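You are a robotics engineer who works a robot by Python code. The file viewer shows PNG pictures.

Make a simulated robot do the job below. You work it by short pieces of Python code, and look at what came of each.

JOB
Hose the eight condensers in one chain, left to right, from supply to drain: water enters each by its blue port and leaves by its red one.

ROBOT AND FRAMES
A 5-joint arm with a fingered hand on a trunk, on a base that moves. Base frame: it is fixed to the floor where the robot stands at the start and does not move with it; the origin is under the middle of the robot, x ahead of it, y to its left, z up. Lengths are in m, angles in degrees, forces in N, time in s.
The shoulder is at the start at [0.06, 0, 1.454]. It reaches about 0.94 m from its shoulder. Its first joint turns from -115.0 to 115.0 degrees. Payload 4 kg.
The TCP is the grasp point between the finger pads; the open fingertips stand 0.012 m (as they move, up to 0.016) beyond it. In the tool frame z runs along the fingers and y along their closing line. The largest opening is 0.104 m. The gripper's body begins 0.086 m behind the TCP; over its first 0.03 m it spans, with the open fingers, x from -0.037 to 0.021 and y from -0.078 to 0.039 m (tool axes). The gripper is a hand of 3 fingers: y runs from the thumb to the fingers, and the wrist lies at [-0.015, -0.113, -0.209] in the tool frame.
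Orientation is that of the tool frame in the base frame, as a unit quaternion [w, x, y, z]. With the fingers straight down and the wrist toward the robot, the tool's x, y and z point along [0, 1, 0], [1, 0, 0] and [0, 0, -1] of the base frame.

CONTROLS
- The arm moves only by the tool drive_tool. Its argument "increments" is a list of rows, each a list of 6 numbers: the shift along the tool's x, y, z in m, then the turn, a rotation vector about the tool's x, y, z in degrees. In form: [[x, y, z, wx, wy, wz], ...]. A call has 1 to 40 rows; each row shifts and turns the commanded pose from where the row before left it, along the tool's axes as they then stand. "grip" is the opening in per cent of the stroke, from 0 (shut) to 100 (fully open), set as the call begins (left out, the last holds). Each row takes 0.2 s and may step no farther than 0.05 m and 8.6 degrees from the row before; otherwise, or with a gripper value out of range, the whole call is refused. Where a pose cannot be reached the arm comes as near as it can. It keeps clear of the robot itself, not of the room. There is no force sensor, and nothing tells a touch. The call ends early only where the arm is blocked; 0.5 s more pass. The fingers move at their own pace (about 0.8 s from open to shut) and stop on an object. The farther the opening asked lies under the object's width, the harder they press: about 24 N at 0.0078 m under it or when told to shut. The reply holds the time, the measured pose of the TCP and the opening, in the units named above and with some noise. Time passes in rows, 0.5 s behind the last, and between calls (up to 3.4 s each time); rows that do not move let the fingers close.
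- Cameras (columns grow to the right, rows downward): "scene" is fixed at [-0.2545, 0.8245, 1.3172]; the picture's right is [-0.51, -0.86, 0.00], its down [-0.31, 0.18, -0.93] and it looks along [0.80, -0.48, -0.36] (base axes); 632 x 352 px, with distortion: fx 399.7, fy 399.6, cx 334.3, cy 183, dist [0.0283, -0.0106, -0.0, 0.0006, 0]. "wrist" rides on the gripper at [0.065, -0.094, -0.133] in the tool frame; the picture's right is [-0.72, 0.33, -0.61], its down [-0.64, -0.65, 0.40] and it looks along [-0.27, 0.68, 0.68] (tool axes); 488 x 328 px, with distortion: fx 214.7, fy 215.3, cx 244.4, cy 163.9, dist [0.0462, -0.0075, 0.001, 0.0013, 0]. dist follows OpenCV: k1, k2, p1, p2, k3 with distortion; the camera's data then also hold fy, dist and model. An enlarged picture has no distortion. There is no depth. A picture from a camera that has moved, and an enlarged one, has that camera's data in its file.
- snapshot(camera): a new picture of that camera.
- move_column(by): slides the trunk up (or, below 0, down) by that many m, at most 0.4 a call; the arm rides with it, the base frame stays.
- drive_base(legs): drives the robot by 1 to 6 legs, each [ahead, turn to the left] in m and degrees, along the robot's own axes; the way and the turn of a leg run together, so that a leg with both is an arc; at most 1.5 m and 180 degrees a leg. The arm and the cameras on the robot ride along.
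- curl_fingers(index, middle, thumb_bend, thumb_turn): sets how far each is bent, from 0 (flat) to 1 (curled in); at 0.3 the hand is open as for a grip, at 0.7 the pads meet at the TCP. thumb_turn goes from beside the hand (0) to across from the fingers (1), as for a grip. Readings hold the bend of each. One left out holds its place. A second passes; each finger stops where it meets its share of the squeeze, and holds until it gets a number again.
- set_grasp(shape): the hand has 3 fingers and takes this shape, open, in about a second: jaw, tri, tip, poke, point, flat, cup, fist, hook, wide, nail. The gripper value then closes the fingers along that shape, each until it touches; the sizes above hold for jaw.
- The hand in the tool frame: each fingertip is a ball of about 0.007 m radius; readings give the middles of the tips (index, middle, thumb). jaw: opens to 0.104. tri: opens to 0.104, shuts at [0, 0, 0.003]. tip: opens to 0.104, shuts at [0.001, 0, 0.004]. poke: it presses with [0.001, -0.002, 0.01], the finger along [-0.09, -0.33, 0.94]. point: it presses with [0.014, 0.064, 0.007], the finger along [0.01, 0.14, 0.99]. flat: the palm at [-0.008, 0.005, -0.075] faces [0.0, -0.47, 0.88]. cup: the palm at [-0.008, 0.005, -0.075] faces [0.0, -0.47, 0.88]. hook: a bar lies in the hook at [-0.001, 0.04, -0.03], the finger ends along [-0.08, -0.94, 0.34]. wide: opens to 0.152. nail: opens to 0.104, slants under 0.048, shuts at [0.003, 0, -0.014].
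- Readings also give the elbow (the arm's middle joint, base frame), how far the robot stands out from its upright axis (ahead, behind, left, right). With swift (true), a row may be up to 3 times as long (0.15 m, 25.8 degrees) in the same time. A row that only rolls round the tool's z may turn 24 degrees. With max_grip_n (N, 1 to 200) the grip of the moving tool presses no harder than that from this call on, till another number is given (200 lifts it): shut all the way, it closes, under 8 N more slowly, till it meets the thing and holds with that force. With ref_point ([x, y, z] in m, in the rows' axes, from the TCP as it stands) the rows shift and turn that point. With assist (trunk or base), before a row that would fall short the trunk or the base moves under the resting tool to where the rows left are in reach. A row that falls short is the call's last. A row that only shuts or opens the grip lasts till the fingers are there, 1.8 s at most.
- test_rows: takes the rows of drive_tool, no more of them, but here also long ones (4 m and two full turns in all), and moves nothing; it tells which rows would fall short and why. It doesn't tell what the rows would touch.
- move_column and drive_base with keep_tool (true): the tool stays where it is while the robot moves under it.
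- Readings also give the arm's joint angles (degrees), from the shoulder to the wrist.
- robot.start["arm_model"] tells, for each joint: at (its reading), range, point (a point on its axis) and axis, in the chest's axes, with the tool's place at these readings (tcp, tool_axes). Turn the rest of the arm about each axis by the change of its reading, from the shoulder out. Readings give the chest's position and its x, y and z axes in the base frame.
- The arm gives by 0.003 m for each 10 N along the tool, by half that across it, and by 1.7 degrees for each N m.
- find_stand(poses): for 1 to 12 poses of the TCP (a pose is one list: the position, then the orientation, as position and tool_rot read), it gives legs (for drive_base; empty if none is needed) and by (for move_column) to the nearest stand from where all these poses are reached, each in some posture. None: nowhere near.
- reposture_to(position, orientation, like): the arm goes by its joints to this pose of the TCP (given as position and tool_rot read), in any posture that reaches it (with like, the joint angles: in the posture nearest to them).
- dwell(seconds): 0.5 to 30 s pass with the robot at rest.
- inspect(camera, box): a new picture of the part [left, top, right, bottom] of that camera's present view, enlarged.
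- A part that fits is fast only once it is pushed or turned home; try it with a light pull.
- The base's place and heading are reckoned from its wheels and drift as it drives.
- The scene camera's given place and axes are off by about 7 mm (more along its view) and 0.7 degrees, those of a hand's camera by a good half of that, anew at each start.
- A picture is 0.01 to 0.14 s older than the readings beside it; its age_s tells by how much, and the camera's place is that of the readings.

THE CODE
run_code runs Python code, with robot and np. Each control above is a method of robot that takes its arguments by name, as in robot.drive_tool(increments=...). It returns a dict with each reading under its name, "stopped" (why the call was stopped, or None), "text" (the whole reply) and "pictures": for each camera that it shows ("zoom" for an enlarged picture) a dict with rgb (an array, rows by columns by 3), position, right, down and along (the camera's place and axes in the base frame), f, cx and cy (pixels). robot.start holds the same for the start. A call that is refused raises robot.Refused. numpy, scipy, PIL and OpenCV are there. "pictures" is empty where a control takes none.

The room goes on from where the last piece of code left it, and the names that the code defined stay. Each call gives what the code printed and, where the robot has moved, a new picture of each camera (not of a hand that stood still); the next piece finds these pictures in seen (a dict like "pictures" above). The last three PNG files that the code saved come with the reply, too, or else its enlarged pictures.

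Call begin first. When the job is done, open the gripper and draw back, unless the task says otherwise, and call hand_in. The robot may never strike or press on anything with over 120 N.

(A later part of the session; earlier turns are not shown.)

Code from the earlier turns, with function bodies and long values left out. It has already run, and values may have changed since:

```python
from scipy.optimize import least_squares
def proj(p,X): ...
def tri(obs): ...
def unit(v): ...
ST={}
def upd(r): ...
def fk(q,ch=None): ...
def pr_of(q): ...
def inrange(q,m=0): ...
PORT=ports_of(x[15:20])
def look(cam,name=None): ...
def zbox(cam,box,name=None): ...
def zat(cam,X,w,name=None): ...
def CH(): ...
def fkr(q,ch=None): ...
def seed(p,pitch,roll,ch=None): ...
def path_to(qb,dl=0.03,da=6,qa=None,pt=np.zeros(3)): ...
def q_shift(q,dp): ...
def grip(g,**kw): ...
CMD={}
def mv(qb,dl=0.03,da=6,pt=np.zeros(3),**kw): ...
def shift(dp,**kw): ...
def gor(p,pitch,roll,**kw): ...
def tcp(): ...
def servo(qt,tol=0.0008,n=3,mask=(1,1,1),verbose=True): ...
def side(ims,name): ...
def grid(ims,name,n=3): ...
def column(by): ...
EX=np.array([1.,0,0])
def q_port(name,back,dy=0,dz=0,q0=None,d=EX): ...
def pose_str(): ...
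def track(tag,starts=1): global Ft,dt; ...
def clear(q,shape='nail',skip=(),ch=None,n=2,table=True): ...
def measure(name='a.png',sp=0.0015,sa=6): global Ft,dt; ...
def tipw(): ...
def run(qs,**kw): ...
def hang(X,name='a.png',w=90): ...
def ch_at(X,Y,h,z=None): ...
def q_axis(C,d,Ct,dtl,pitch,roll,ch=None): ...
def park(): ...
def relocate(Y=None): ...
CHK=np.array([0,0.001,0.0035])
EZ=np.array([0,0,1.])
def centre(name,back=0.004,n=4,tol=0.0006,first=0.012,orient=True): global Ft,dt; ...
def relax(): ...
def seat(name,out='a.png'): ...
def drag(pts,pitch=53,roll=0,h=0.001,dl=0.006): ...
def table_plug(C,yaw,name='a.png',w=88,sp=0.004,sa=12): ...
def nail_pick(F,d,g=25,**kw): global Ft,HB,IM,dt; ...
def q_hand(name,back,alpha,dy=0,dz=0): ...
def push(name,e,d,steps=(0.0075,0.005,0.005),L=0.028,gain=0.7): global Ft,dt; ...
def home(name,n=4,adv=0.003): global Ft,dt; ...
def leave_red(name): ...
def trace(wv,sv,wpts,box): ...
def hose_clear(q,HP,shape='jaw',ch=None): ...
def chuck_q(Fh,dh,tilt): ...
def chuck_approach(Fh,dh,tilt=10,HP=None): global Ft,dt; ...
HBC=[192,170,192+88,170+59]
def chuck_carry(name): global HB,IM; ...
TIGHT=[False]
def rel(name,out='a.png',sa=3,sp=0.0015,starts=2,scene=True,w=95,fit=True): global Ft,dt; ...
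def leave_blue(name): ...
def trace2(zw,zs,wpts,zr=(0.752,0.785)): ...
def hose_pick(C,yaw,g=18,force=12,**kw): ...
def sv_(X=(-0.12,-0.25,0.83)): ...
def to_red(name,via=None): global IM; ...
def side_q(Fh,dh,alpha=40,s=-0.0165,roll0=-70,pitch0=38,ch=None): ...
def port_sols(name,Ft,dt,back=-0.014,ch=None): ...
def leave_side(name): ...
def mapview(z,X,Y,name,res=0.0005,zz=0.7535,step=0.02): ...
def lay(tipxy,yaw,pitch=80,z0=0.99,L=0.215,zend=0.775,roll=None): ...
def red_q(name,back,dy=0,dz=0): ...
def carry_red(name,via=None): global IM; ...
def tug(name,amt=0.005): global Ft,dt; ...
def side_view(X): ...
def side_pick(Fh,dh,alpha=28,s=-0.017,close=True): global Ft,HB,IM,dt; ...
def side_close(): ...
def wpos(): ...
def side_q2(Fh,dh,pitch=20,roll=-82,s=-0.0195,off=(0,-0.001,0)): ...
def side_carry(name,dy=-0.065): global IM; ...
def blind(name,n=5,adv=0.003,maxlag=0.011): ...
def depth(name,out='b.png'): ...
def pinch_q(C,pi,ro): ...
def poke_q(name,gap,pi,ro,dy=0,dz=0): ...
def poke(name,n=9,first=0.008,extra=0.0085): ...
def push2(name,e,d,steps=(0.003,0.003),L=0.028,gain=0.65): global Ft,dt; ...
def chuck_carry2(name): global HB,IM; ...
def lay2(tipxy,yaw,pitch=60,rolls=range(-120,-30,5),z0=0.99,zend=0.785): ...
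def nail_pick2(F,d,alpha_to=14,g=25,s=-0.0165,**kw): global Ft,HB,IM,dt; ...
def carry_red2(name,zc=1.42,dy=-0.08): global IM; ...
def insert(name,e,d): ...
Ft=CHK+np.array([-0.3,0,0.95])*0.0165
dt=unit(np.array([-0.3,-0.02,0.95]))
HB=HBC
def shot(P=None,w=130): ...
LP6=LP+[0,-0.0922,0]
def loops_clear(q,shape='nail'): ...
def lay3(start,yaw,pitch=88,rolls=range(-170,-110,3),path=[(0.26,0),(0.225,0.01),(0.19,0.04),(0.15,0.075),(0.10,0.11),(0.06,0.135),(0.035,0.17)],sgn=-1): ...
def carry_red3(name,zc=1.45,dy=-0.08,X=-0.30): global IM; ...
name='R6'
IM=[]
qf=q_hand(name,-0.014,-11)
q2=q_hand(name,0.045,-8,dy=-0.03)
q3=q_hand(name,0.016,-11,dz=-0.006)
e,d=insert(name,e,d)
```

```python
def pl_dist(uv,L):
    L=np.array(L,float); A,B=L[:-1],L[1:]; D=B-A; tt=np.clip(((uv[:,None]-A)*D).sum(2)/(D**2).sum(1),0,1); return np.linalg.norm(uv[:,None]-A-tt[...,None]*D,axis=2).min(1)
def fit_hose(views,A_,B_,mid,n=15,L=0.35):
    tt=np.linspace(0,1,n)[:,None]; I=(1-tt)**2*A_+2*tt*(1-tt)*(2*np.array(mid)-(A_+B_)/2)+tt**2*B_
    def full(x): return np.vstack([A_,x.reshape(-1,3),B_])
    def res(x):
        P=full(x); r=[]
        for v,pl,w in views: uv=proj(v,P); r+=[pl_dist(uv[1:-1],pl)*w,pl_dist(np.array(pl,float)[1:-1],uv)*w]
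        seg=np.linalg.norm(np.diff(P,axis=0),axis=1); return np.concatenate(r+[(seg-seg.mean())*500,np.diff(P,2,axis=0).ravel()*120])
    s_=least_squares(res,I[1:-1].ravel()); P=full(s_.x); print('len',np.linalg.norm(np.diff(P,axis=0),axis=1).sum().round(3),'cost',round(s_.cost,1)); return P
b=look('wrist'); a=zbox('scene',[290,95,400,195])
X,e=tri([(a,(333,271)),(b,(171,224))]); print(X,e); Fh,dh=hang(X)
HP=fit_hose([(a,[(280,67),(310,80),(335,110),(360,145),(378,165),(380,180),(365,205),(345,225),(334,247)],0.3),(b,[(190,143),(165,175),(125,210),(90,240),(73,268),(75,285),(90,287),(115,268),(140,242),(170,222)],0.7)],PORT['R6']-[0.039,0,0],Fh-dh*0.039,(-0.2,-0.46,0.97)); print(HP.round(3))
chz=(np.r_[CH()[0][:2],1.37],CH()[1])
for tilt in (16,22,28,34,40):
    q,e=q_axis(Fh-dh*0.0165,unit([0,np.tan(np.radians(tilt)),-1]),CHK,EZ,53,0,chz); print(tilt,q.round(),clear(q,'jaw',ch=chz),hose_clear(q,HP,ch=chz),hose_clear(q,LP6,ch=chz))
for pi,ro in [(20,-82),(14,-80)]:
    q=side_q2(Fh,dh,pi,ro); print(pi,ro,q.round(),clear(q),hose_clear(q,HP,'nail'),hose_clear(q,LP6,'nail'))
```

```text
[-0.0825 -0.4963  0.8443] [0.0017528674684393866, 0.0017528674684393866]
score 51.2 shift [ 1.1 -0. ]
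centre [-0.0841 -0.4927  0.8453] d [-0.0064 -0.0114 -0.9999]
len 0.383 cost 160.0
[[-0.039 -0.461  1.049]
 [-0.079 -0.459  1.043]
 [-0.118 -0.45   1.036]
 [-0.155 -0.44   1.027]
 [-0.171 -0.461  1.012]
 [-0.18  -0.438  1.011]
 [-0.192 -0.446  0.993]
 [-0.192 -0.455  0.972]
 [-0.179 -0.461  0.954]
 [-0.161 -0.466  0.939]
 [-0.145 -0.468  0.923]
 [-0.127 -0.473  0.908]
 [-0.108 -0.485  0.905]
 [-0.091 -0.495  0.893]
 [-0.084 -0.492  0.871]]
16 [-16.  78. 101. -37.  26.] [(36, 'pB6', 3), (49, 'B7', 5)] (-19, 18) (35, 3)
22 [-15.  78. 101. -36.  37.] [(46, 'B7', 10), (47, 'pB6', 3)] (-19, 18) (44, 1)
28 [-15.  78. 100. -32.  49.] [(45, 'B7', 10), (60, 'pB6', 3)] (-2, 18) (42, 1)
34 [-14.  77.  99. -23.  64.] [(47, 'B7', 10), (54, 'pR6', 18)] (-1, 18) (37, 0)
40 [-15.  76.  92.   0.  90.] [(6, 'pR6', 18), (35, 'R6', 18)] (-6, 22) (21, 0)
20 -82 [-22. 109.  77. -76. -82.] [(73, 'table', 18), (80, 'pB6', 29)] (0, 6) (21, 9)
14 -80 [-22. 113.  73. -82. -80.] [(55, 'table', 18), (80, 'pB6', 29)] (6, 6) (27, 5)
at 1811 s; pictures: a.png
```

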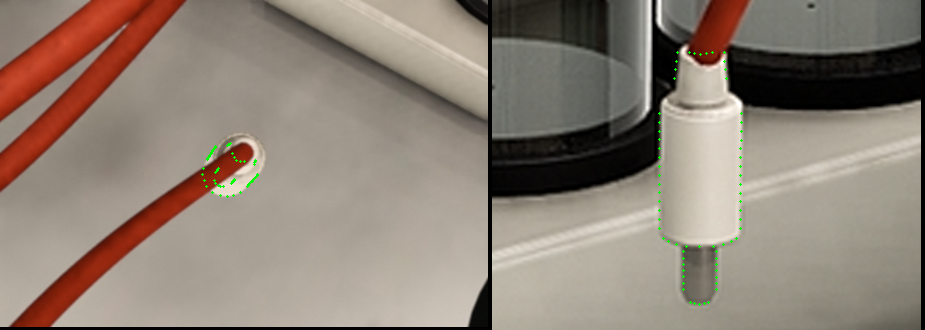

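```python
X=Fh-dh*0.0135
gor([-0.15,-0.62,1.02],50,-10,dl=0.02,da=7); column(1.38-ST['cp'][2])
gor([X[0]-0.06,X[1]-0.10,0.88],25,-70,dl=0.02,da=7); upd(robot.dwell(seconds=1.0)); Fh,dh=hang(X,'b.png')
def side_pick2(Fh,dh,pi=14,ro=-80,s=-0.019):
    global Ft,dt,HB,IM
    grip(29); qg=side_q2(Fh,dh,pi,ro,s=s); p,R=fkr(qg); print(qg.round(),(R.T@dh).round(2),clear(qg),loops_clear(qg)); assert inrange(qg,1) and clear(qg)[0][0]>6
    u=unit(R[:,2]*[1,1,0.2]); q1=q_shift(qg,-0.04*u); mv(q_shift(q1,[-0.01,-0.03,-0.008]),dl=0.015); mv(q_shift(q1,[0,0,-0.008]),dl=0.008)
    q1=q_shift(qg,-0.016*u); mv(q1,dl=0.005); servo(q1,verbose=False); upd(robot.dwell(seconds=0.5)); HB=[185,160,275,220.5]; IM=[]
    p,R=tcp(); Ft,dt=R.T@(Fh-p),R.T@dh; print('expect',pose_str()); track('pre',starts=2); wpos()
    shift(0.016*u,dl=0.004); servo(qg,tol=0.0008); upd(robot.dwell(seconds=0.5))
    p,R=tcp(); Ft,dt=R.T@(Fh-p),R.T@dh; print('expect',pose_str()); track('open',starts=2); wpos(); grid(IM,'a.png',2)
side_pick2(Fh,dh)
```

```text
score 63.5 shift [ 0.6 -0.5]
centre [-0.0822 -0.4938  0.8452] d [-0.0028 -0.0039 -1.    ]
[-21. 101.  89. -86. -80.] [0.96 0.01 0.29] [(55, 'table', 18), (79, 'pB6', 29)] 27
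expect C [ 4.3 -1.4  3.2] tip [30.6 -1.2 11.2] d [0.956 0.005 0.294]
pre C [2.2 0.6 2. ] tip [28.6  0.2  9.4] d [ 0.962 -0.016  0.272] sc 35 gap 0.0305
   tcp [ -83.5 -491.9  850.2] plug [ -82.2 -491.7  847.6] [-0.03 -0.02 -1.  ]
servo err [-0.5 -0.6 -1.1]
expect C [  6.7  -0.4 -12.7] tip [33.  -0.3 -4.6] d [0.956 0.006 0.293]
open C [  5.6  -0.8 -13.2] tip [32.  -1.4 -5.3] d [ 0.958 -0.022  0.286] sc 37 gap 0.0305
   tcp [ -68.6 -497.4  847.8] plug [ -82.5 -494.1  846.4] [-0.02 -0.03 -1.  ]
at 1828 s; pictures: scene, wrist, b.png, a.png
```

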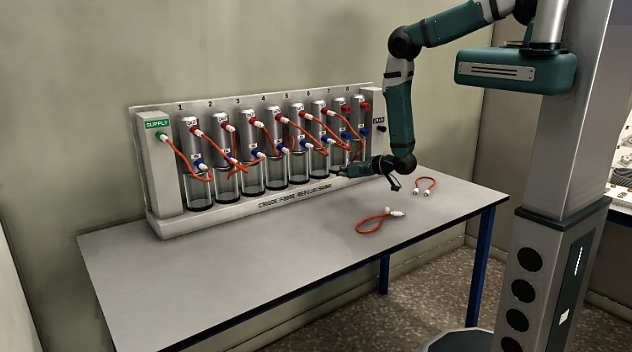

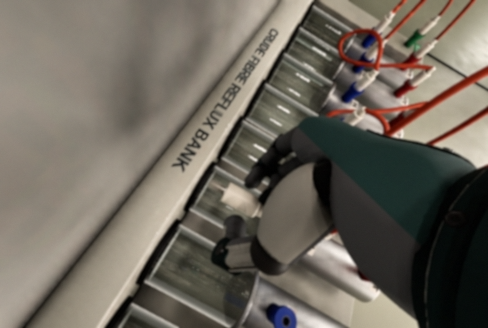

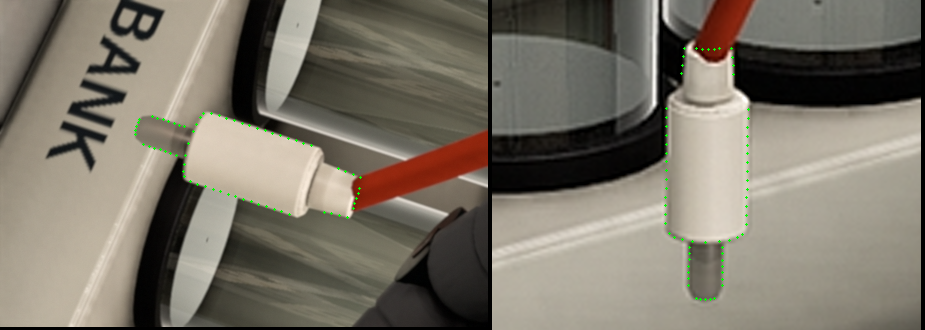

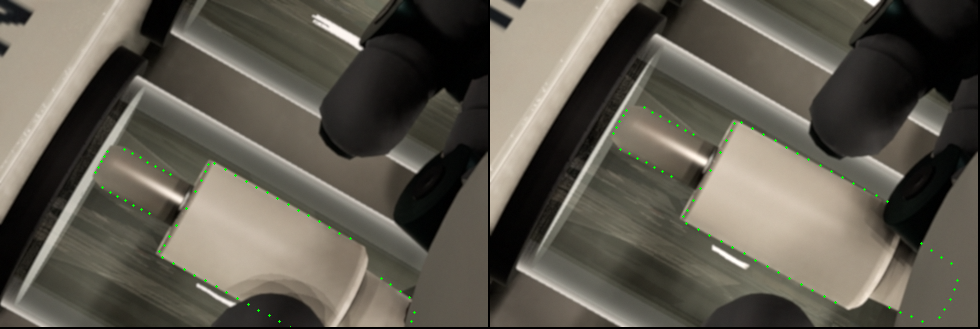

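```python
side_close(); assert ST['gap']>0.005
name='B7'; SI=[]
def sh(): SI.append(zat('scene',np.array([-0.12,-0.55,0.99]),110)['rgb'])
gor([-0.10,-0.60,0.88],22,-78,dl=0.008,da=3); gor([-0.12,-0.635,1.04],48,-62,dl=0.008,da=3); sh()
gor([-0.12,-0.635,1.07],58,-20,dl=0.008,da=4); sh()
gor([-0.12,-0.635,1.07],64,20,dl=0.008,da=4); sh(); track('mid',starts=2)
gor([-0.12,-0.63,1.06],70,60,dl=0.008,da=4); sh(); track('mid2',starts=2); grid(SI,'a.png',2)
```

```text
picked C [  5.4  -0.9 -13. ] tip [31.4 -5.1 -4.9] d [ 0.944 -0.153  0.293] sc 32 gap 0.0087
mid C [  4.7  -0.1 -11.8] tip [30.5 -2.5 -2.6] d [ 0.938 -0.088  0.335] sc 28 gap 0.0078
mid2 C [  4.7   0.5 -11. ] tip [30.4 -2.3 -1.5] d [ 0.933 -0.102  0.344] sc 31 gap 0.0078
at 1852 s; pictures: scene, wrist, a.png
```

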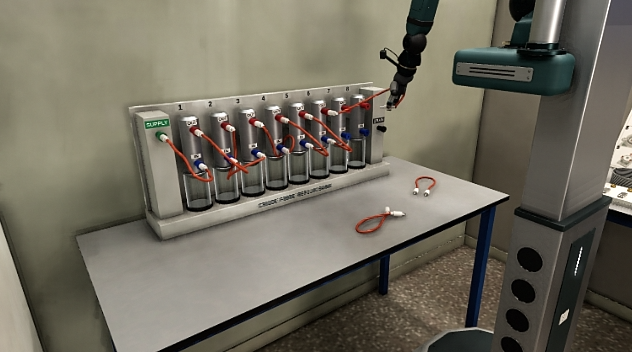

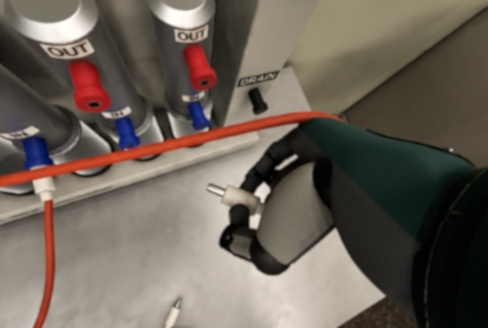

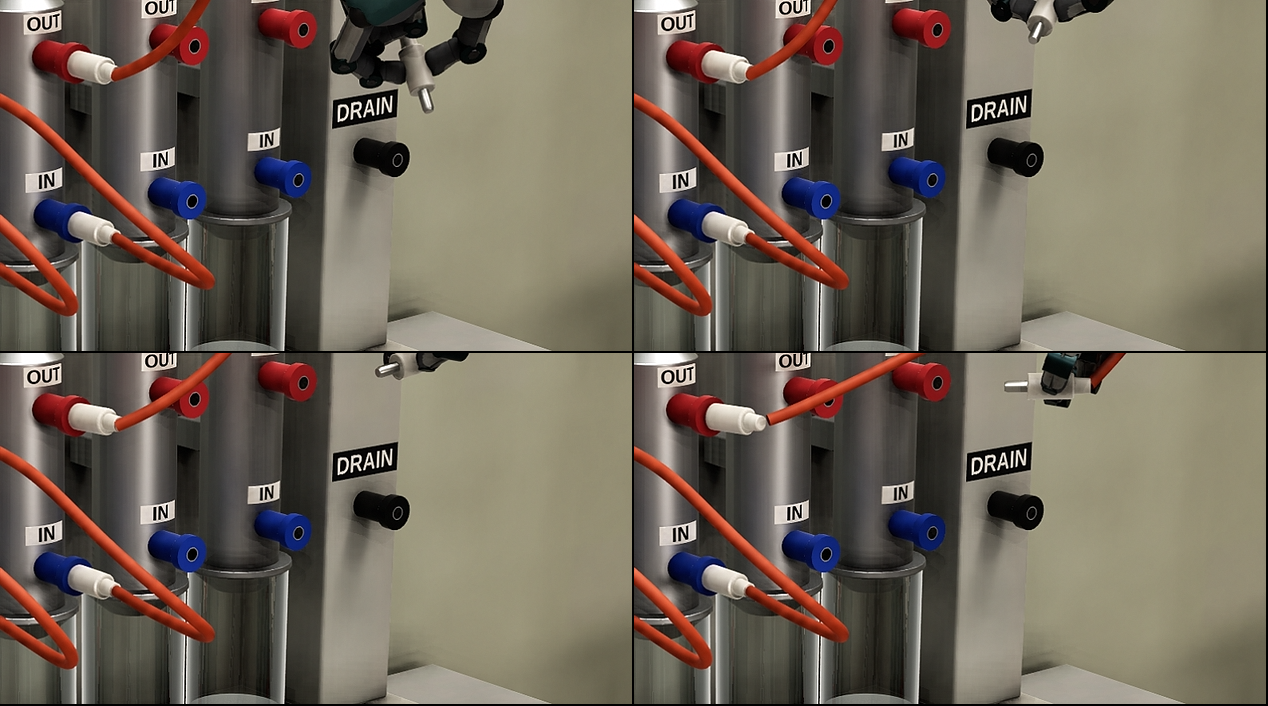

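```python
gor([-0.115,-0.595,1.06],66,35,dl=0.006,da=3)
zat('scene',np.array([-0.10,-0.54,1.09]),100,'a.png'); seat('R6','b.png'); track('now')
```

```text
R6 face gap mm [-1.6 -0.8  0.4] [ 0.997  0.069 -0.032] sc 16 59
now C [  4.7   0.2 -11.2] tip [30.3 -2.8 -1.7] d [ 0.931 -0.109  0.348] sc 28 gap 0.0078
at 1858 s; pictures: scene, wrist, a.png, b.png
```

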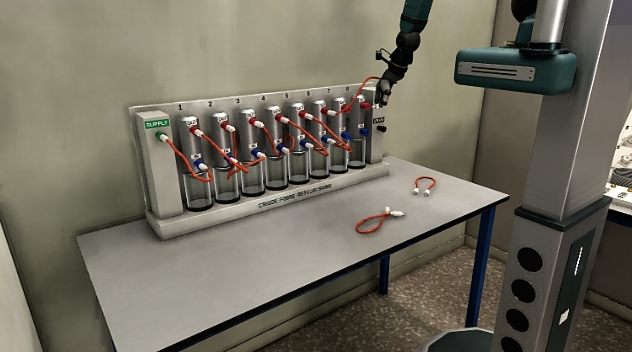

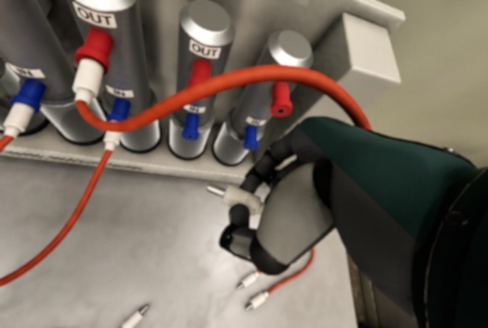

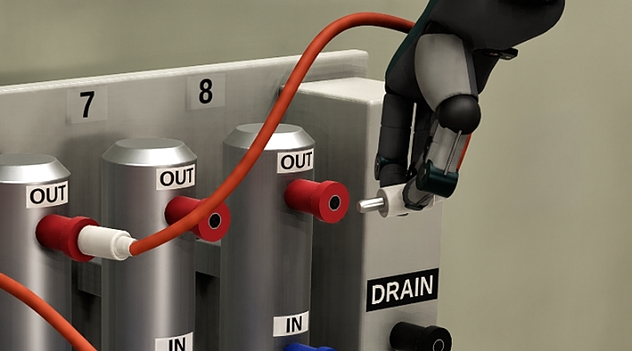

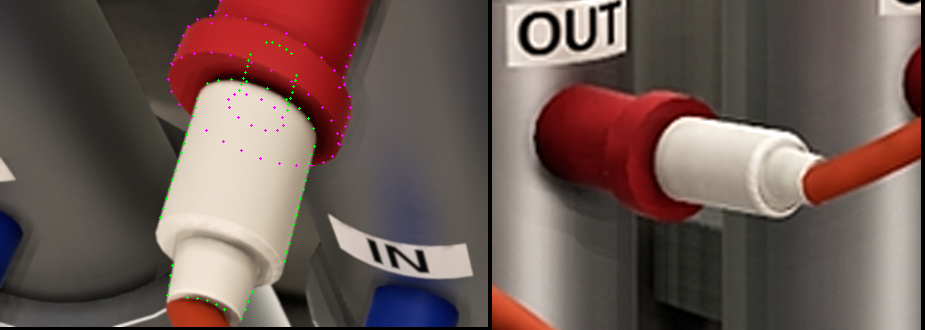

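```python
gor([-0.12,-0.60,1.05],58,-20,dl=0.008,da=4); gor([-0.12,-0.60,1.02],48,-62,dl=0.008,da=4); gor([-0.10,-0.585,0.88],22,-78,dl=0.008,da=3)
qg=side_q2(Fh,dh,14,-80,s=-0.019); mv(qg,dl=0.007,da=3); s1=zat('scene',np.array([-0.1,-0.5,0.94]),120)['rgb']
grip(30); upd(robot.dwell(seconds=1)); u=unit(fkr(qg)[1][:,2]*[1,1,0]); shift(-0.035*u+[0,0,-0.01],dl=0.006); gor([-0.14,-0.595,0.87],25,-70,dl=0.012,da=5); upd(robot.dwell(seconds=2))
side([s1,zat('scene',np.array([-0.1,-0.5,0.94]),120)['rgb']],'a.png')
```

```text
at 1880 s; pictures: scene, wrist, a.png
```

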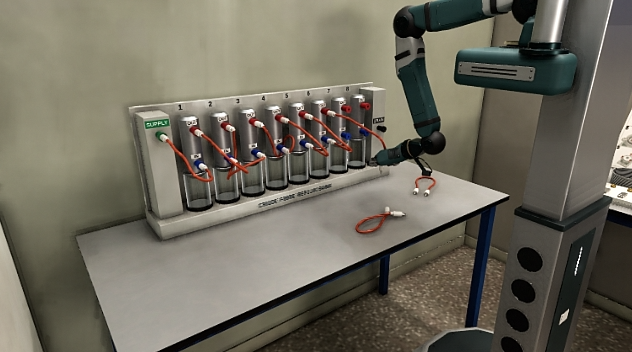

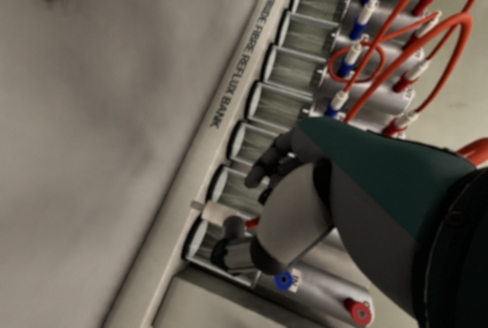

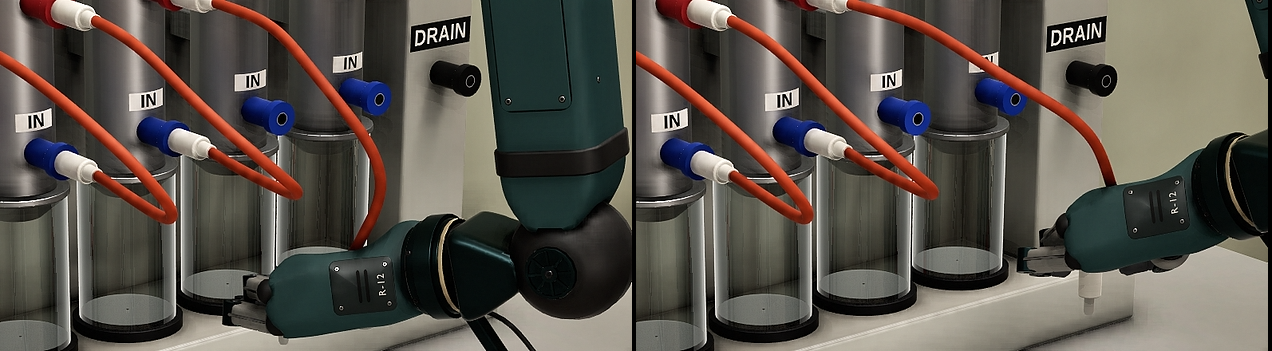

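```python
grip(60); SI=[]
gor([-0.10,-0.51,0.845],16,-80,dl=0.008,da=3); upd(robot.dwell(seconds=1)); SI.append(look('wrist')['rgb'])
q=seed([-0.20,-0.51,0.825],16,-80); print(q.round(),clear(q)); mv(q,dl=0.006,da=3); upd(robot.dwell(seconds=1)); SI.append(look('wrist')['rgb'])
grid(SI,'a.png',2); zat('scene',np.array([-0.13,-0.5,0.92]),120,'b.png');
```

```text
[ -26.  108.  100. -102.  -80.] [(37, 'table', 18), (198, 'base', 24)]
at 1890 s; pictures: scene, wrist, a.png, b.png
```

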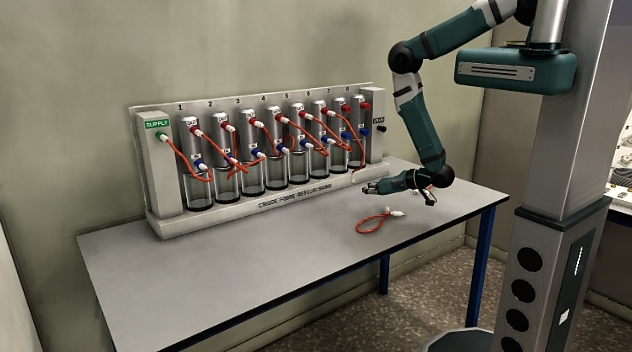

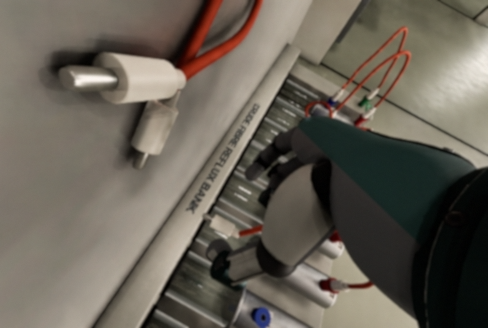

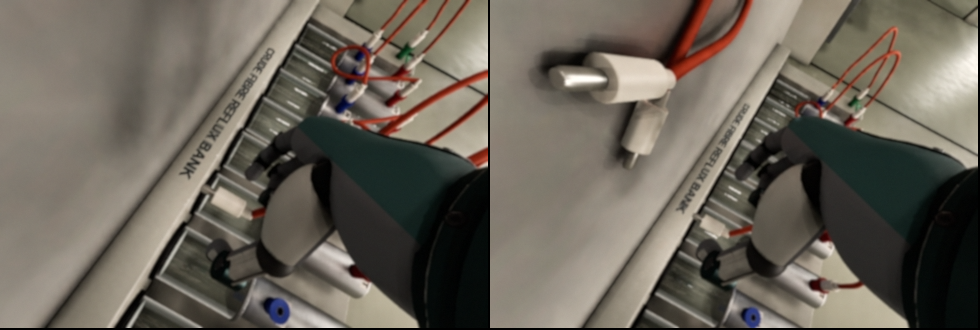

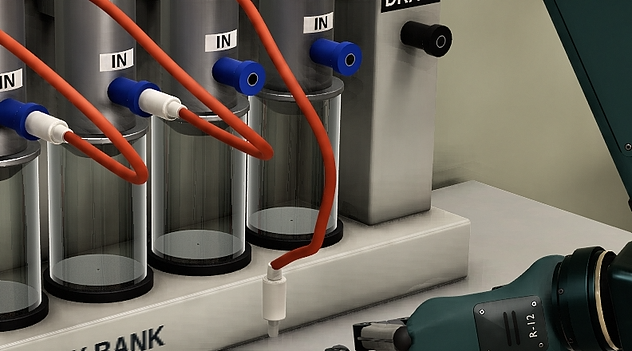

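```python
gor([-0.2,-0.63,0.88],30,-65,dl=0.015,da=6); grip(26); gor([-0.17,-0.64,1.08],60,20,dl=0.02,da=7); column(1.44-ST['cp'][2])
gor(PORT['R6']+[-0.10,-0.07,0.06],62,20,dl=0.015); seat('R6','b.png'); zbox('scene',[290,95,400,195],'a.png');
```

```text
R6 face gap mm [-1.8 -0.1  0. ] [0.998 0.018 0.054] sc 22 57
at 1901 s; pictures: scene, wrist, b.png, a.png
```

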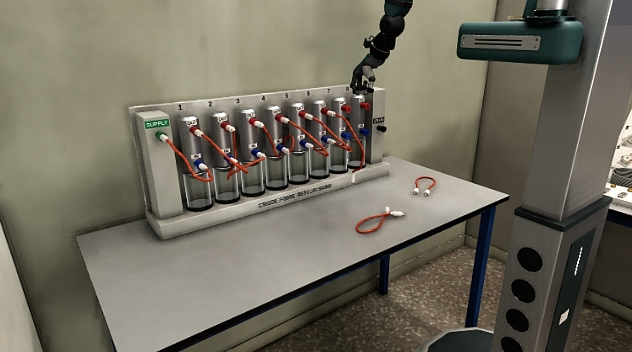

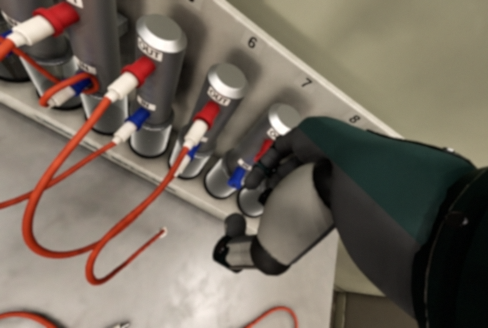

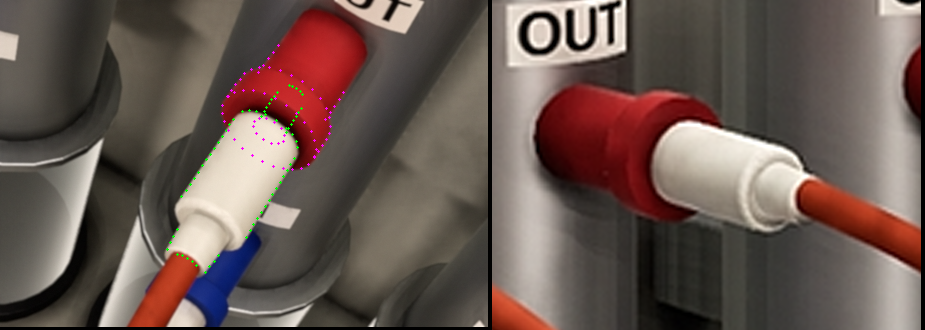

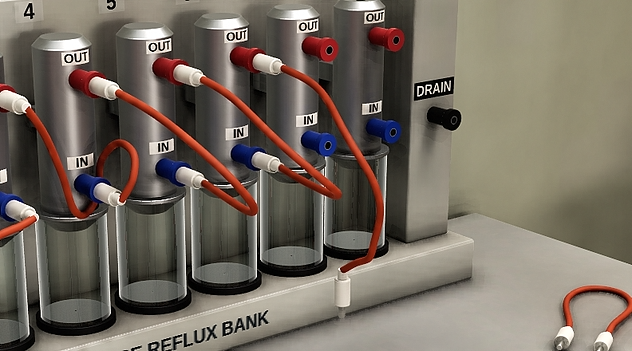

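```python
def reseat_red(name,gap):
    global Ft,dt
    qg=q_hand(name,-0.014+gap+0.002,3); R=fkr(qg)[1]; print(clear(qg,skip=(name,),n=3))
    q1=q_shift(qg,-0.04*R[:,2]+[-0.01,0,0]); mv(q_shift(q1,[-0.02,-0.02,0.01]),dl=0.015,grip=29); mv(q1,dl=0.008)
    q2=q_shift(qg,-0.02*R[:,2]); mv(q2,dl=0.006); servo(q2,verbose=False); shift(0.02*R[:,2],dl=0.004); servo(qg,tol=0.001)
    p,R=tcp(); Ft,dt=R.T@(PORT[name]-[gap,0,0]-p),R.T@EX; TIGHT[0]=False; e,d=rel(name,out=None); Ft,dt=rel.hand
    grip(0,max_grip_n=8); grip(0,max_grip_n=24); lag0=(tcp()[0]-fkr(CMD['q'])[0])[0]; IM=[]
    for i in range(6):
        shift([0.003,0,0],dl=0.0015); e,d=rel(name,out=None,fit=False); IM+=rel.im; Ft,dt=rel.hand
        if lag0-(tcp()[0]-fkr(CMD['q'])[0])[0]>0.0075: break
    grid(IM[:2]+IM[-2:],'a.png',2); shift([-0.004,0,0],dl=0.002); return leave_red(name)
reseat_red('R6',0.0018)
```

```text
[(24, 'R7', 26), (38, 'c7', 10), (40, 'c6', 20)]
servo err [0.6 0.5 0.4]
tip-port [11.8 -0.4 -0.7] yaw 0.2 pitch 0.7 | shift [ 1.8  0.7 -0.4] sc 25/49 | hand tip [ 32.3   1.8 -11.5] d [ 1.   -0.01  0.04] gap 0.0301 | X -19.8 lag [-0.7  5.6  2.5]
tip-port [11.9 -0.1 -0.7] yaw 1.6 pitch 1.1 | shift [ 1.9  0.6 -0.4] sc 23/45 | hand tip [ 31.9   0.6 -11.8] d [ 1.   -0.04  0.05] gap 0.0095 | X -19.3 lag [-2.7  3.9  0.9]
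tip-port [12.4 -0.6 -0.2] yaw 0.1 pitch 2.1 | shift [ 2.   0.1 -0.5] sc 25/41 | hand tip [ 31.6   1.2 -12.5] d [ 1.   -0.03  0.02] gap 0.0095 | X -18.5 lag [-4.5  5.2  1.2]
tip-port [12.8 -0.8 -0.3] yaw 0.1 pitch 2.0 | shift [ 1.6  0.5 -0.4] sc 26/37 | hand tip [ 30.4   0.9 -12.8] d [ 1.   -0.03  0.03] gap 0.0096 | X -16.9 lag [-4.5  4.2  1.4]
tip-port [12.5 -1.  -0.8] yaw -0.8 pitch 0.5 | shift [ 2.4  0.3 -0.6] sc 26/37 | hand tip [ 28.9   1.7 -12.5] d [ 1.   -0.01  0.04] gap 0.0103 | X -15.5 lag [-5.8  3.9  0.3]
tip-port [12.5 -0.9 -0.8] yaw -0.9 pitch 0.4 | shift [ 2.3 -0.1 -0.6] sc 24/35 | hand tip [ 26.7   1.4 -13.1] d [ 1.   -0.01  0.04] gap 0.0095 | X -13.3 lag [-6.6  4.4  0.3]
tip-port [12.5 -0.9 -0.8] yaw -0.9 pitch 0.5 | shift [ 1.9  0.1 -0.5] sc 26/36 | hand tip [ 25.6   0.9 -13.2] d [ 1.   -0.01  0.04] gap 0.0094 | X -12.3 lag [-7.9  4.6 -0.3]
R6 face gap mm [-0.2  0.2 -0.1] [ 0.999 -0.012  0.045] sc 23 51
at 1929 s; pictures: scene, wrist, a.png, b.png
```

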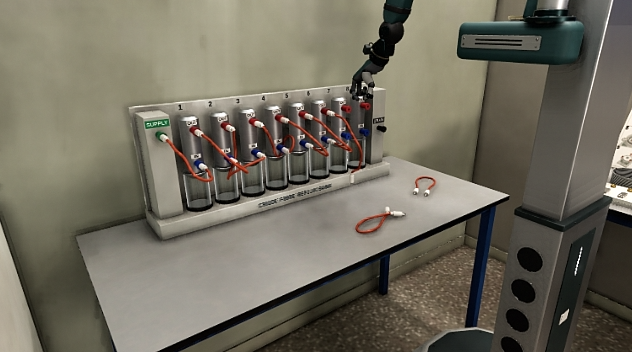

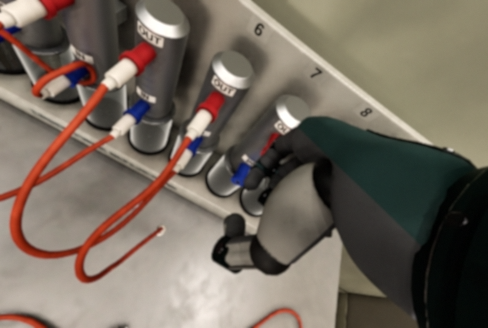

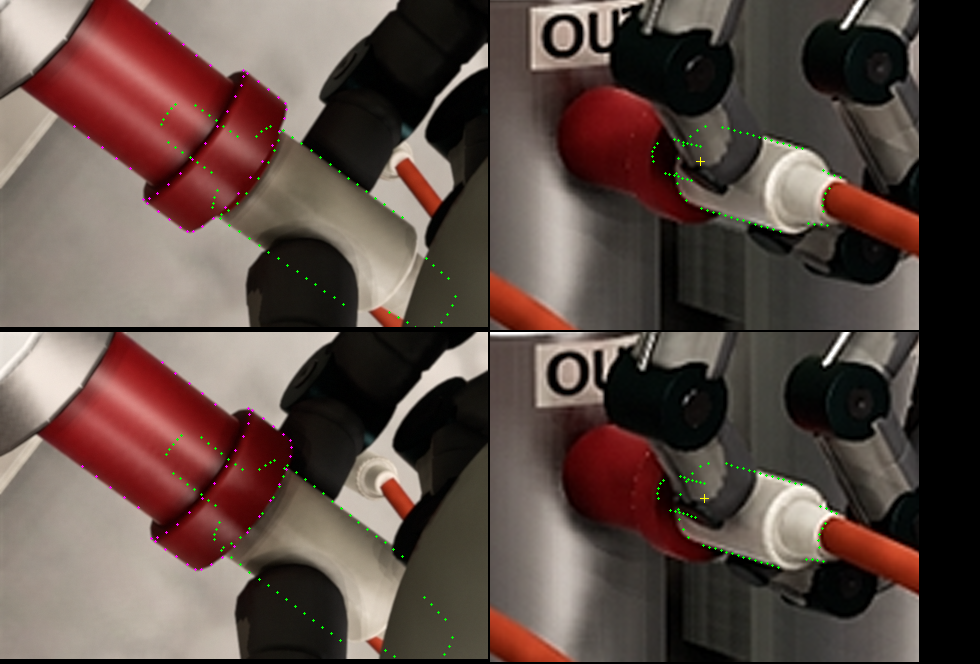

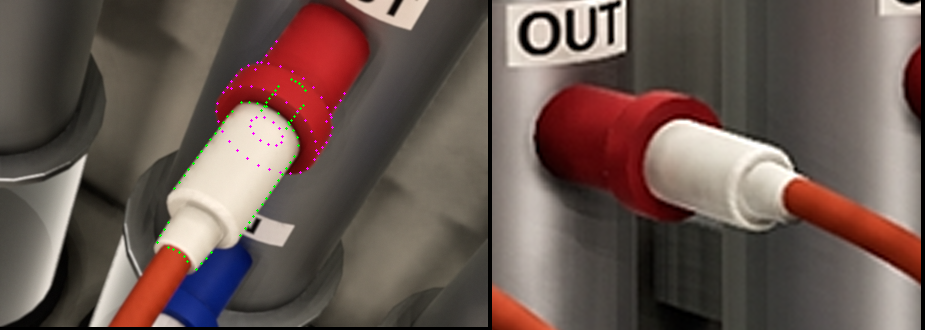

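```python
b=zbox('wrist',[20,100,260,300]); a=zbox('scene',[305,100,395,195]); side([a['rgb'],b['rgb']],'b.png')
X,e=tri([(look('scene'),(353,178)),(look('wrist'),(161,232))]); print(X,e); Fh,dh=hang(X)
```

```text
[-0.1007 -0.4936  0.8287] [1.7317815167951445e-06, 1.7317815168666455e-06]
score 47.6 shift [1.8 0.1]
centre [-0.0988 -0.4906  0.8268] d [ 0.0305 -0.0255 -0.9992]
at 1929 s; pictures: b.png, a.png
```

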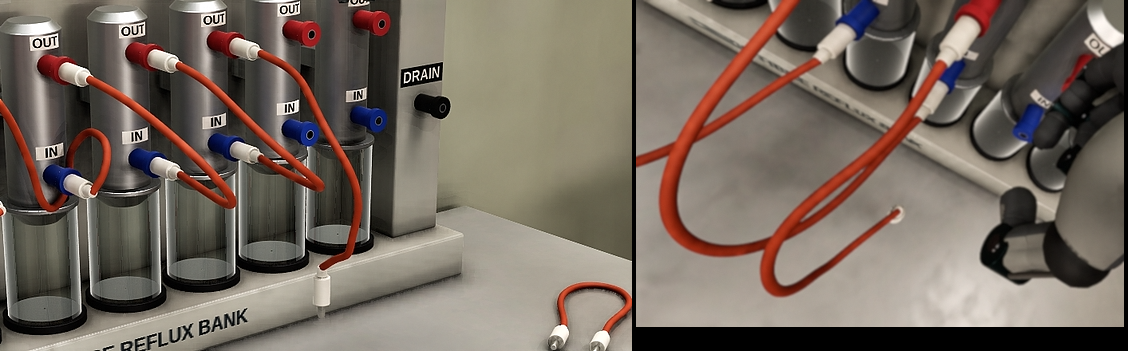

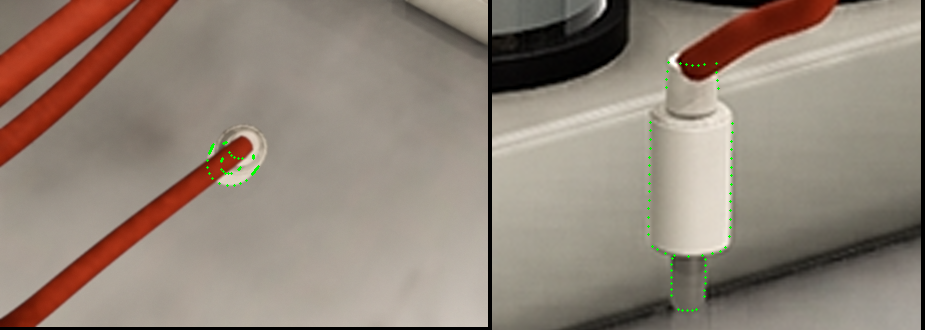

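```python
HP=fit_hose([(a,[(258,53),(280,63),(298,82),(310,110),(330,143),(350,175),(357,205),(354,235),(348,257),(335,264),(322,269)],0.3),(b,[(308,62),(290,88),(265,120),(225,155),(185,190),(150,220),(133,250),(133,278),(143,292),(160,288),(190,268),(225,240),(262,212)],0.35)],PORT['R6']-[0.039,0,0],Fh-dh*0.039,(-0.2,-0.46,0.94)); print(HP.round(3))
def chuck_pr(Fh,dh,pi,ro,ch=None):
    ch=ch or CH(); C=Fh-dh*0.0165; P=C.copy()
    for _ in range(2): q=seed(P,pi,ro,ch); p,R=fk(q,ch); P=C-R@CHK
    return seed(P,pi,ro,ch)
def chuck_search(Fh,dh,HP,ch,loop,top=8):
    out=[]
    for pi in range(25,75,4):
        for ro in range(-40,80,6):
            q=chuck_pr(Fh,dh,pi,ro,ch); R=fk(q,ch)[1]; tt=R.T@dh
            if not inrange(q,2) or abs(tt[1])>0.36 or not -0.45<tt[0]<0.2: continue
            c=(clear(q,'jaw',ch=ch,n=1)[0],hose_clear(q,HP[:-1],ch=ch),hose_clear(q,loop,ch=ch)); out.append((min(c[0][0]-8,c[1][0],c[2][0]),pi,ro,tt.round(2),c))
    for o in sorted(out,key=lambda o:-o[0])[:top]: print(o)
chuck_search(Fh,dh,HP,(np.r_[CH()[0][:2],1.37],CH()[1]),LP6)
print('further right'); chuck_search(Fh,dh,HP,ch_at(-0.66,-0.72,-60,1.35),LP6,5)
```

```text
len 0.345 cost 5.1
[[-0.039 -0.461  1.049]
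 [-0.063 -0.461  1.044]
 [-0.087 -0.458  1.037]
 [-0.109 -0.451  1.029]
 [-0.13  -0.444  1.018]
 [-0.152 -0.437  1.007]
 [-0.171 -0.436  0.992]
 [-0.184 -0.443  0.972]
 [-0.189 -0.449  0.949]
 [-0.185 -0.455  0.926]
 [-0.175 -0.46   0.904]
 [-0.161 -0.466  0.885]
 [-0.142 -0.473  0.871]
 [-0.121 -0.481  0.861]
 [-0.1   -0.49   0.852]]
(18, 29, 14, array([-0.24, -0.36,  0.9 ]), ((67, 'table', 20), (18, 21), (37, 10)))
(17, 29, 20, array([-0.33, -0.34,  0.88]), ((68, 'table', 20), (17, 21), (44, 3)))
(17, 33, 8, array([-0.15, -0.31,  0.94]), ((62, 'pB6', 10), (17, 21), (25, 10)))
(16, 29, 26, array([-0.41, -0.3 ,  0.86]), ((68, 'table', 20), (16, 21), (51, 3)))
(16, 33, 2, array([-0.06, -0.32,  0.95]), ((62, 'pB6', 10), (16, 27), (18, 10)))
(16, 33, 14, array([-0.23, -0.3 ,  0.93]), ((64, 'pB6', 10), (16, 21), (33, 10)))
(15, 33, 20, array([-0.31, -0.27,  0.91]), ((67, 'pB6', 10), (15, 21), (40, 3)))
(15, 37, 8, array([-0.14, -0.24,  0.96]), ((55, 'pB6', 10), (15, 21), (22, 10)))
further right
(19, 29, 20, array([-0.33, -0.34,  0.88]), ((68, 'table', 20), (19, 21), (45, 3)))
(19, 29, 26, array([-0.41, -0.31,  0.86]), ((68, 'table', 20), (19, 21), (52, 3)))
(18, 33, 8, array([-0.15, -0.32,  0.94]), ((62, 'pB6', 10), (18, 27), (26, 10)))
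(18, 33, 14, array([-0.24, -0.3 ,  0.92]), ((63, 'pB6', 10), (18, 21), (34, 10)))
(17, 33, 20, array([-0.32, -0.28,  0.91]), ((65, 'pB6', 10), (17, 21), (41, 3)))
at 1929 s; pictures: none, as the robot has not moved
```

```python
def chuck_approach2(Fh,dh,pi,ro,HP,zc=1.37):
    global Ft,dt
    p=tcp()[0]; Cq=Fh-dh*0.0135
    gor([-0.14,min(p[1],Cq[1]-0.12),1.0],50,10,dl=0.02,da=7)
    if abs(zc-ST['cp'][2])>0.02: column(zc-ST['cp'][2])
    qg=chuck_pr(Fh,dh,pi,ro); R=fkr(qg)[1]; xh=unit(R[:,0]*[1,1,0]); q1=q_shift(qg,-0.035*xh); q0=q_shift(q1,[-0.01,-0.06,0.01])
    print('clear',[(clear(q,'jaw',n=1),hose_clear(q,HP[:-1])) for q in (qg,q1,q0)]); assert min(clear(q,'jaw')[0][0] for q in (qg,q1,q0))>8
    mv(q0,dl=0.015); upd(robot.set_grasp(shape='tri')); grip(31); upd(robot.dwell(seconds=0.5)); F2,d2=hang(Cq,'w.png')
    qg=chuck_pr(F2,d2,pi,ro); q1=q_shift(qg,-0.024*xh); mv(q1,dl=0.008); servo(q1,verbose=False); F2,d2=hang(F2-d2*0.0135,'b.png')
    qg=chuck_pr(F2,d2,pi,ro); q1=q_shift(qg,-0.024*xh); servo(q1,verbose=False); shift(0.024*xh,dl=0.005); servo(qg,tol=0.0008)
    F2,d2=hang(F2-d2*0.0135,'b.png'); p,R=tcp(); Ft,dt=R.T@(F2-p),R.T@d2; print('in tool',((Ft-dt*0.0165-CHK)*1000).round(1),dt); zat('scene',F2+[0,0,0.07],110,'a.png'); return F2,d2
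F2,d2=chuck_approach2(Fh,dh,36,14,HP)
```

```text
clear [([(59, 'pB6', 10)], (14, 21)), ([(69, 'table', 20)], (35, 18)), ([(79, 'table', 20)], (73, 18))]
score 59.3 shift [ 0.5 -0.5]
centre [-0.0965 -0.4909  0.8269] d [ 0.0141  0.     -0.9999]
score 64.6 shift [-0.3 -0.6]
centre [-0.0976 -0.4889  0.8275] d [ 0.0093 -0.0062 -0.9999]
servo err [-0.4 -0.4 -0.8]
score 51.6 shift [0.6 0.6]
centre [-0.0949 -0.4918  0.8245] d [-0.0271  0.0103 -0.9996]
in tool [-3.3  2.3  2.3] [-0.1857 -0.2957  0.9371]
at 1946 s; pictures: scene, wrist, w.png, b.png, a.png
```

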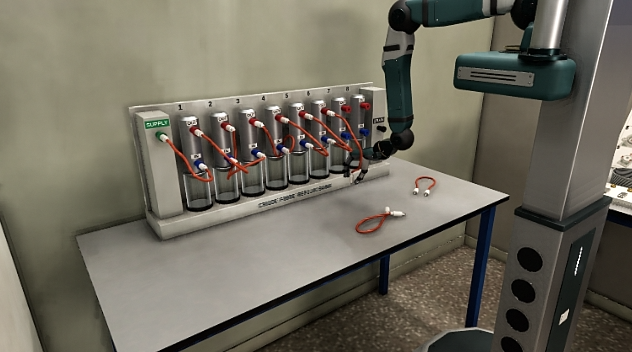

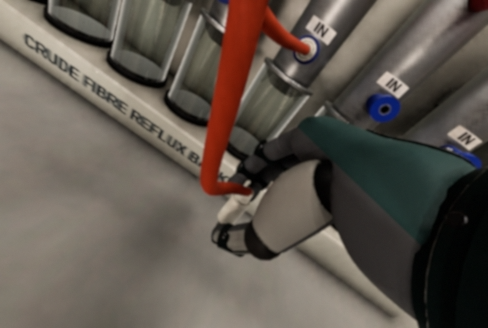

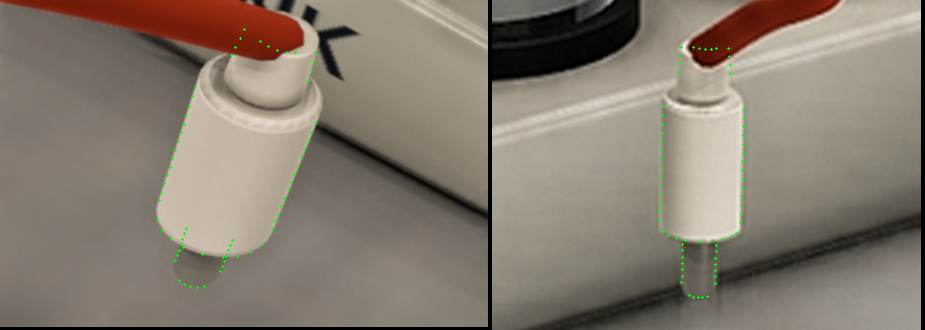

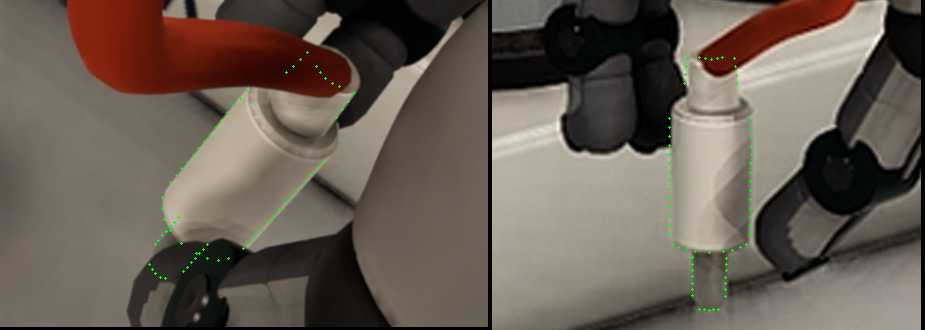

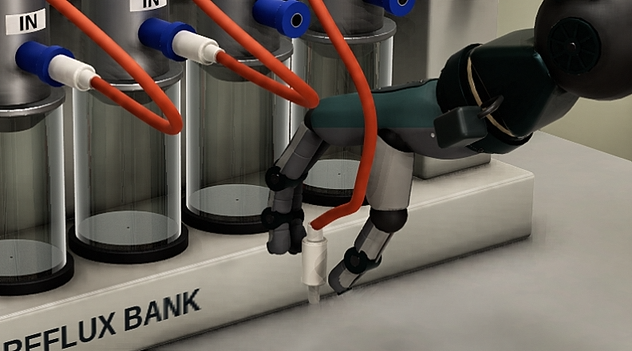

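```python
dt=unit(np.array([-0.17,-0.12,0.97])); Ft=CHK+dt*0.0165
grip(0,max_grip_n=14); HB=HBC; upd(robot.dwell(seconds=0.5)); measure('b.png',sa=9); print(ST['gap'])
```

```text
score 31.6 shift [ 0.4 -0.1]
C [-1.6  1.3  6.3] tip [-5.5 -2.2 33.3] d [-0.143 -0.127  0.982]
0.0068
at 1948 s; pictures: scene, wrist, b.png
```

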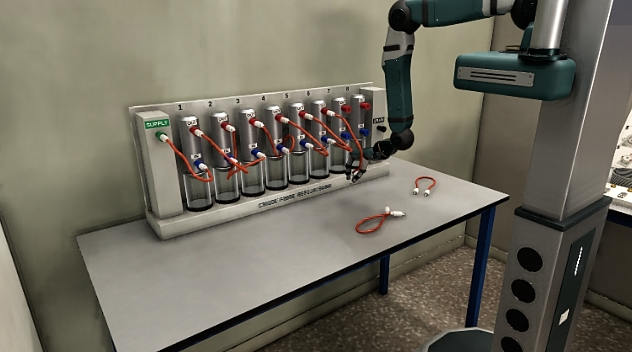

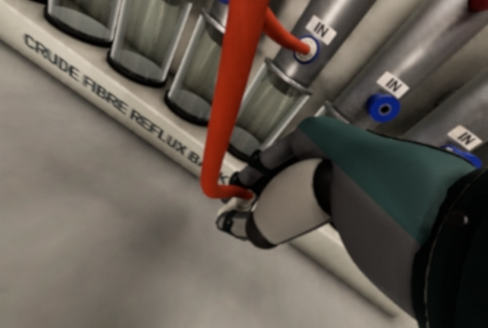

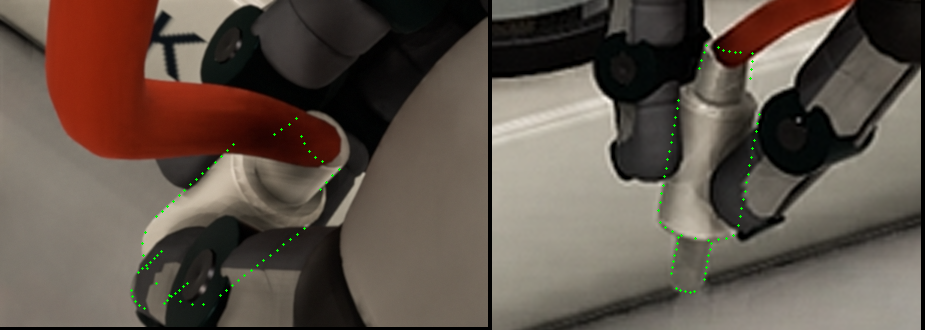

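```python
name='B7'
def chuck_turn(name,dyy=-0.04):
    qa=q_shift(CMD['q'],[-0.005,dyy,0.008])
    S=[q for q in port_sols(name,Ft,dt,back=0.035) if inrange(q,1)]; print([(q.round(),np.round(pr_of(q))) for q in S]); q=[q for q in S if pr_of(q)[0]>0 and q[4]<0][0]
    qs=path_to(qa,dl=0.006,qa=CMD['q'])+path_to(q,dl=0.007,da=3.5,qa=qa,pt=Ft); c=min(clear(x,'jaw')[0] for x in qs)
    print(len(qs),c,'final',clear(q_port(name,-0.014,q0=q),'jaw',n=3)); assert c[0]>5
    run(qs); upd(robot.dwell(seconds=0.5)); measure('b.png'); print('gap',ST['gap']); zat('scene',PORT[name]+[-0.08,0.03,0],110,'a.png')
chuck_turn(name)
```

```text
[(array([ -15.,   70.,  117.,  -55., -147.]), array([  43., -147.]))]
54 (56, 'B7', 20) final [(7, 'B7', 20), (35, 'c7', 20), (57, 'pB6', 28)]
score 46.6 shift [-0.3 -0.3]
C [-1.8  1.9  5.9] tip [-5.5 -2.7 32.8] d [-0.132 -0.166  0.977]
gap 0.0066
at 1960 s; pictures: scene, wrist, b.png, a.png
```

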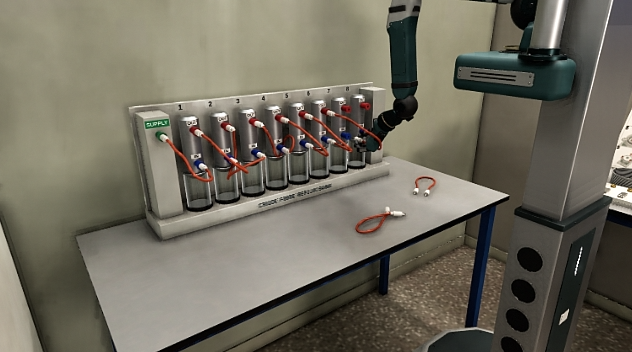

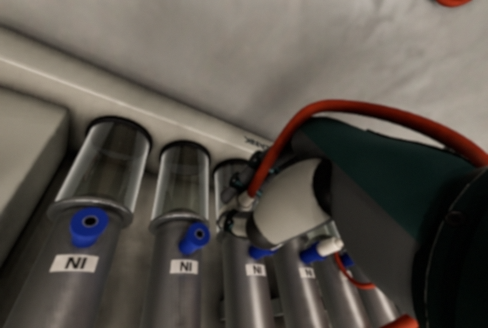

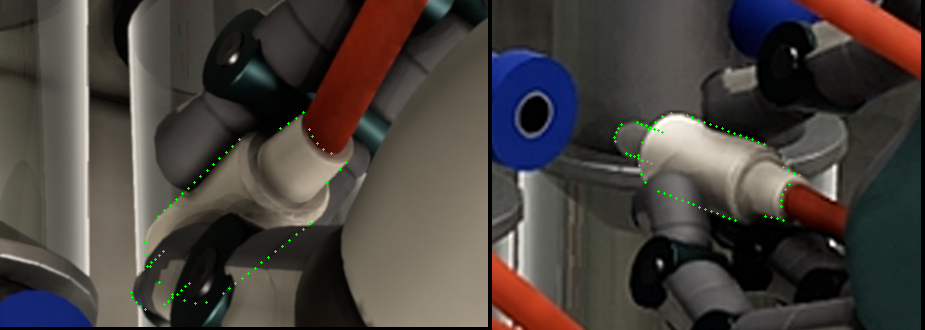

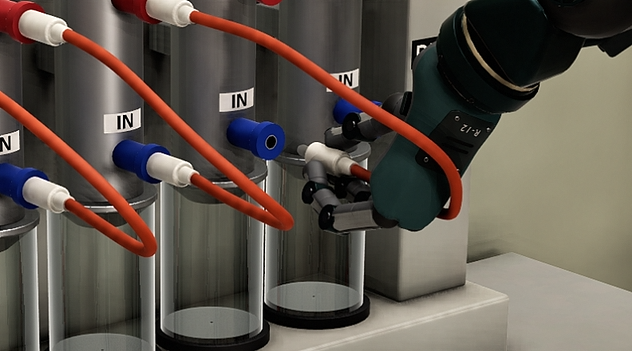

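```python
TIGHT[0]=True; e,d=centre(name,tol=0.0008,n=5)
```

```text
tip-port [-12.4  -1.2   0.4] yaw -2.6 pitch 1.7 | shift [ 0.2 -0.8 -0.4] sc 22/47 | hand tip [-5.6 -2.5 33.5] d [-0.13 -0.17  0.98] gap 0.0066 | X -46.4 lag [-0.3  4.4  3.9]
tip-port [-3.3  0.2 -0.7] yaw 0.2 pitch -0.3 | shift [-0.  -1.4 -1.3] sc 18/47 | hand tip [-5.5 -2.8 33.4] d [-0.13 -0.17  0.98] gap 0.0066 | X -37.0 lag [1.1 5.7 3.9]
at 1962 s; pictures: scene, wrist, a.png
```

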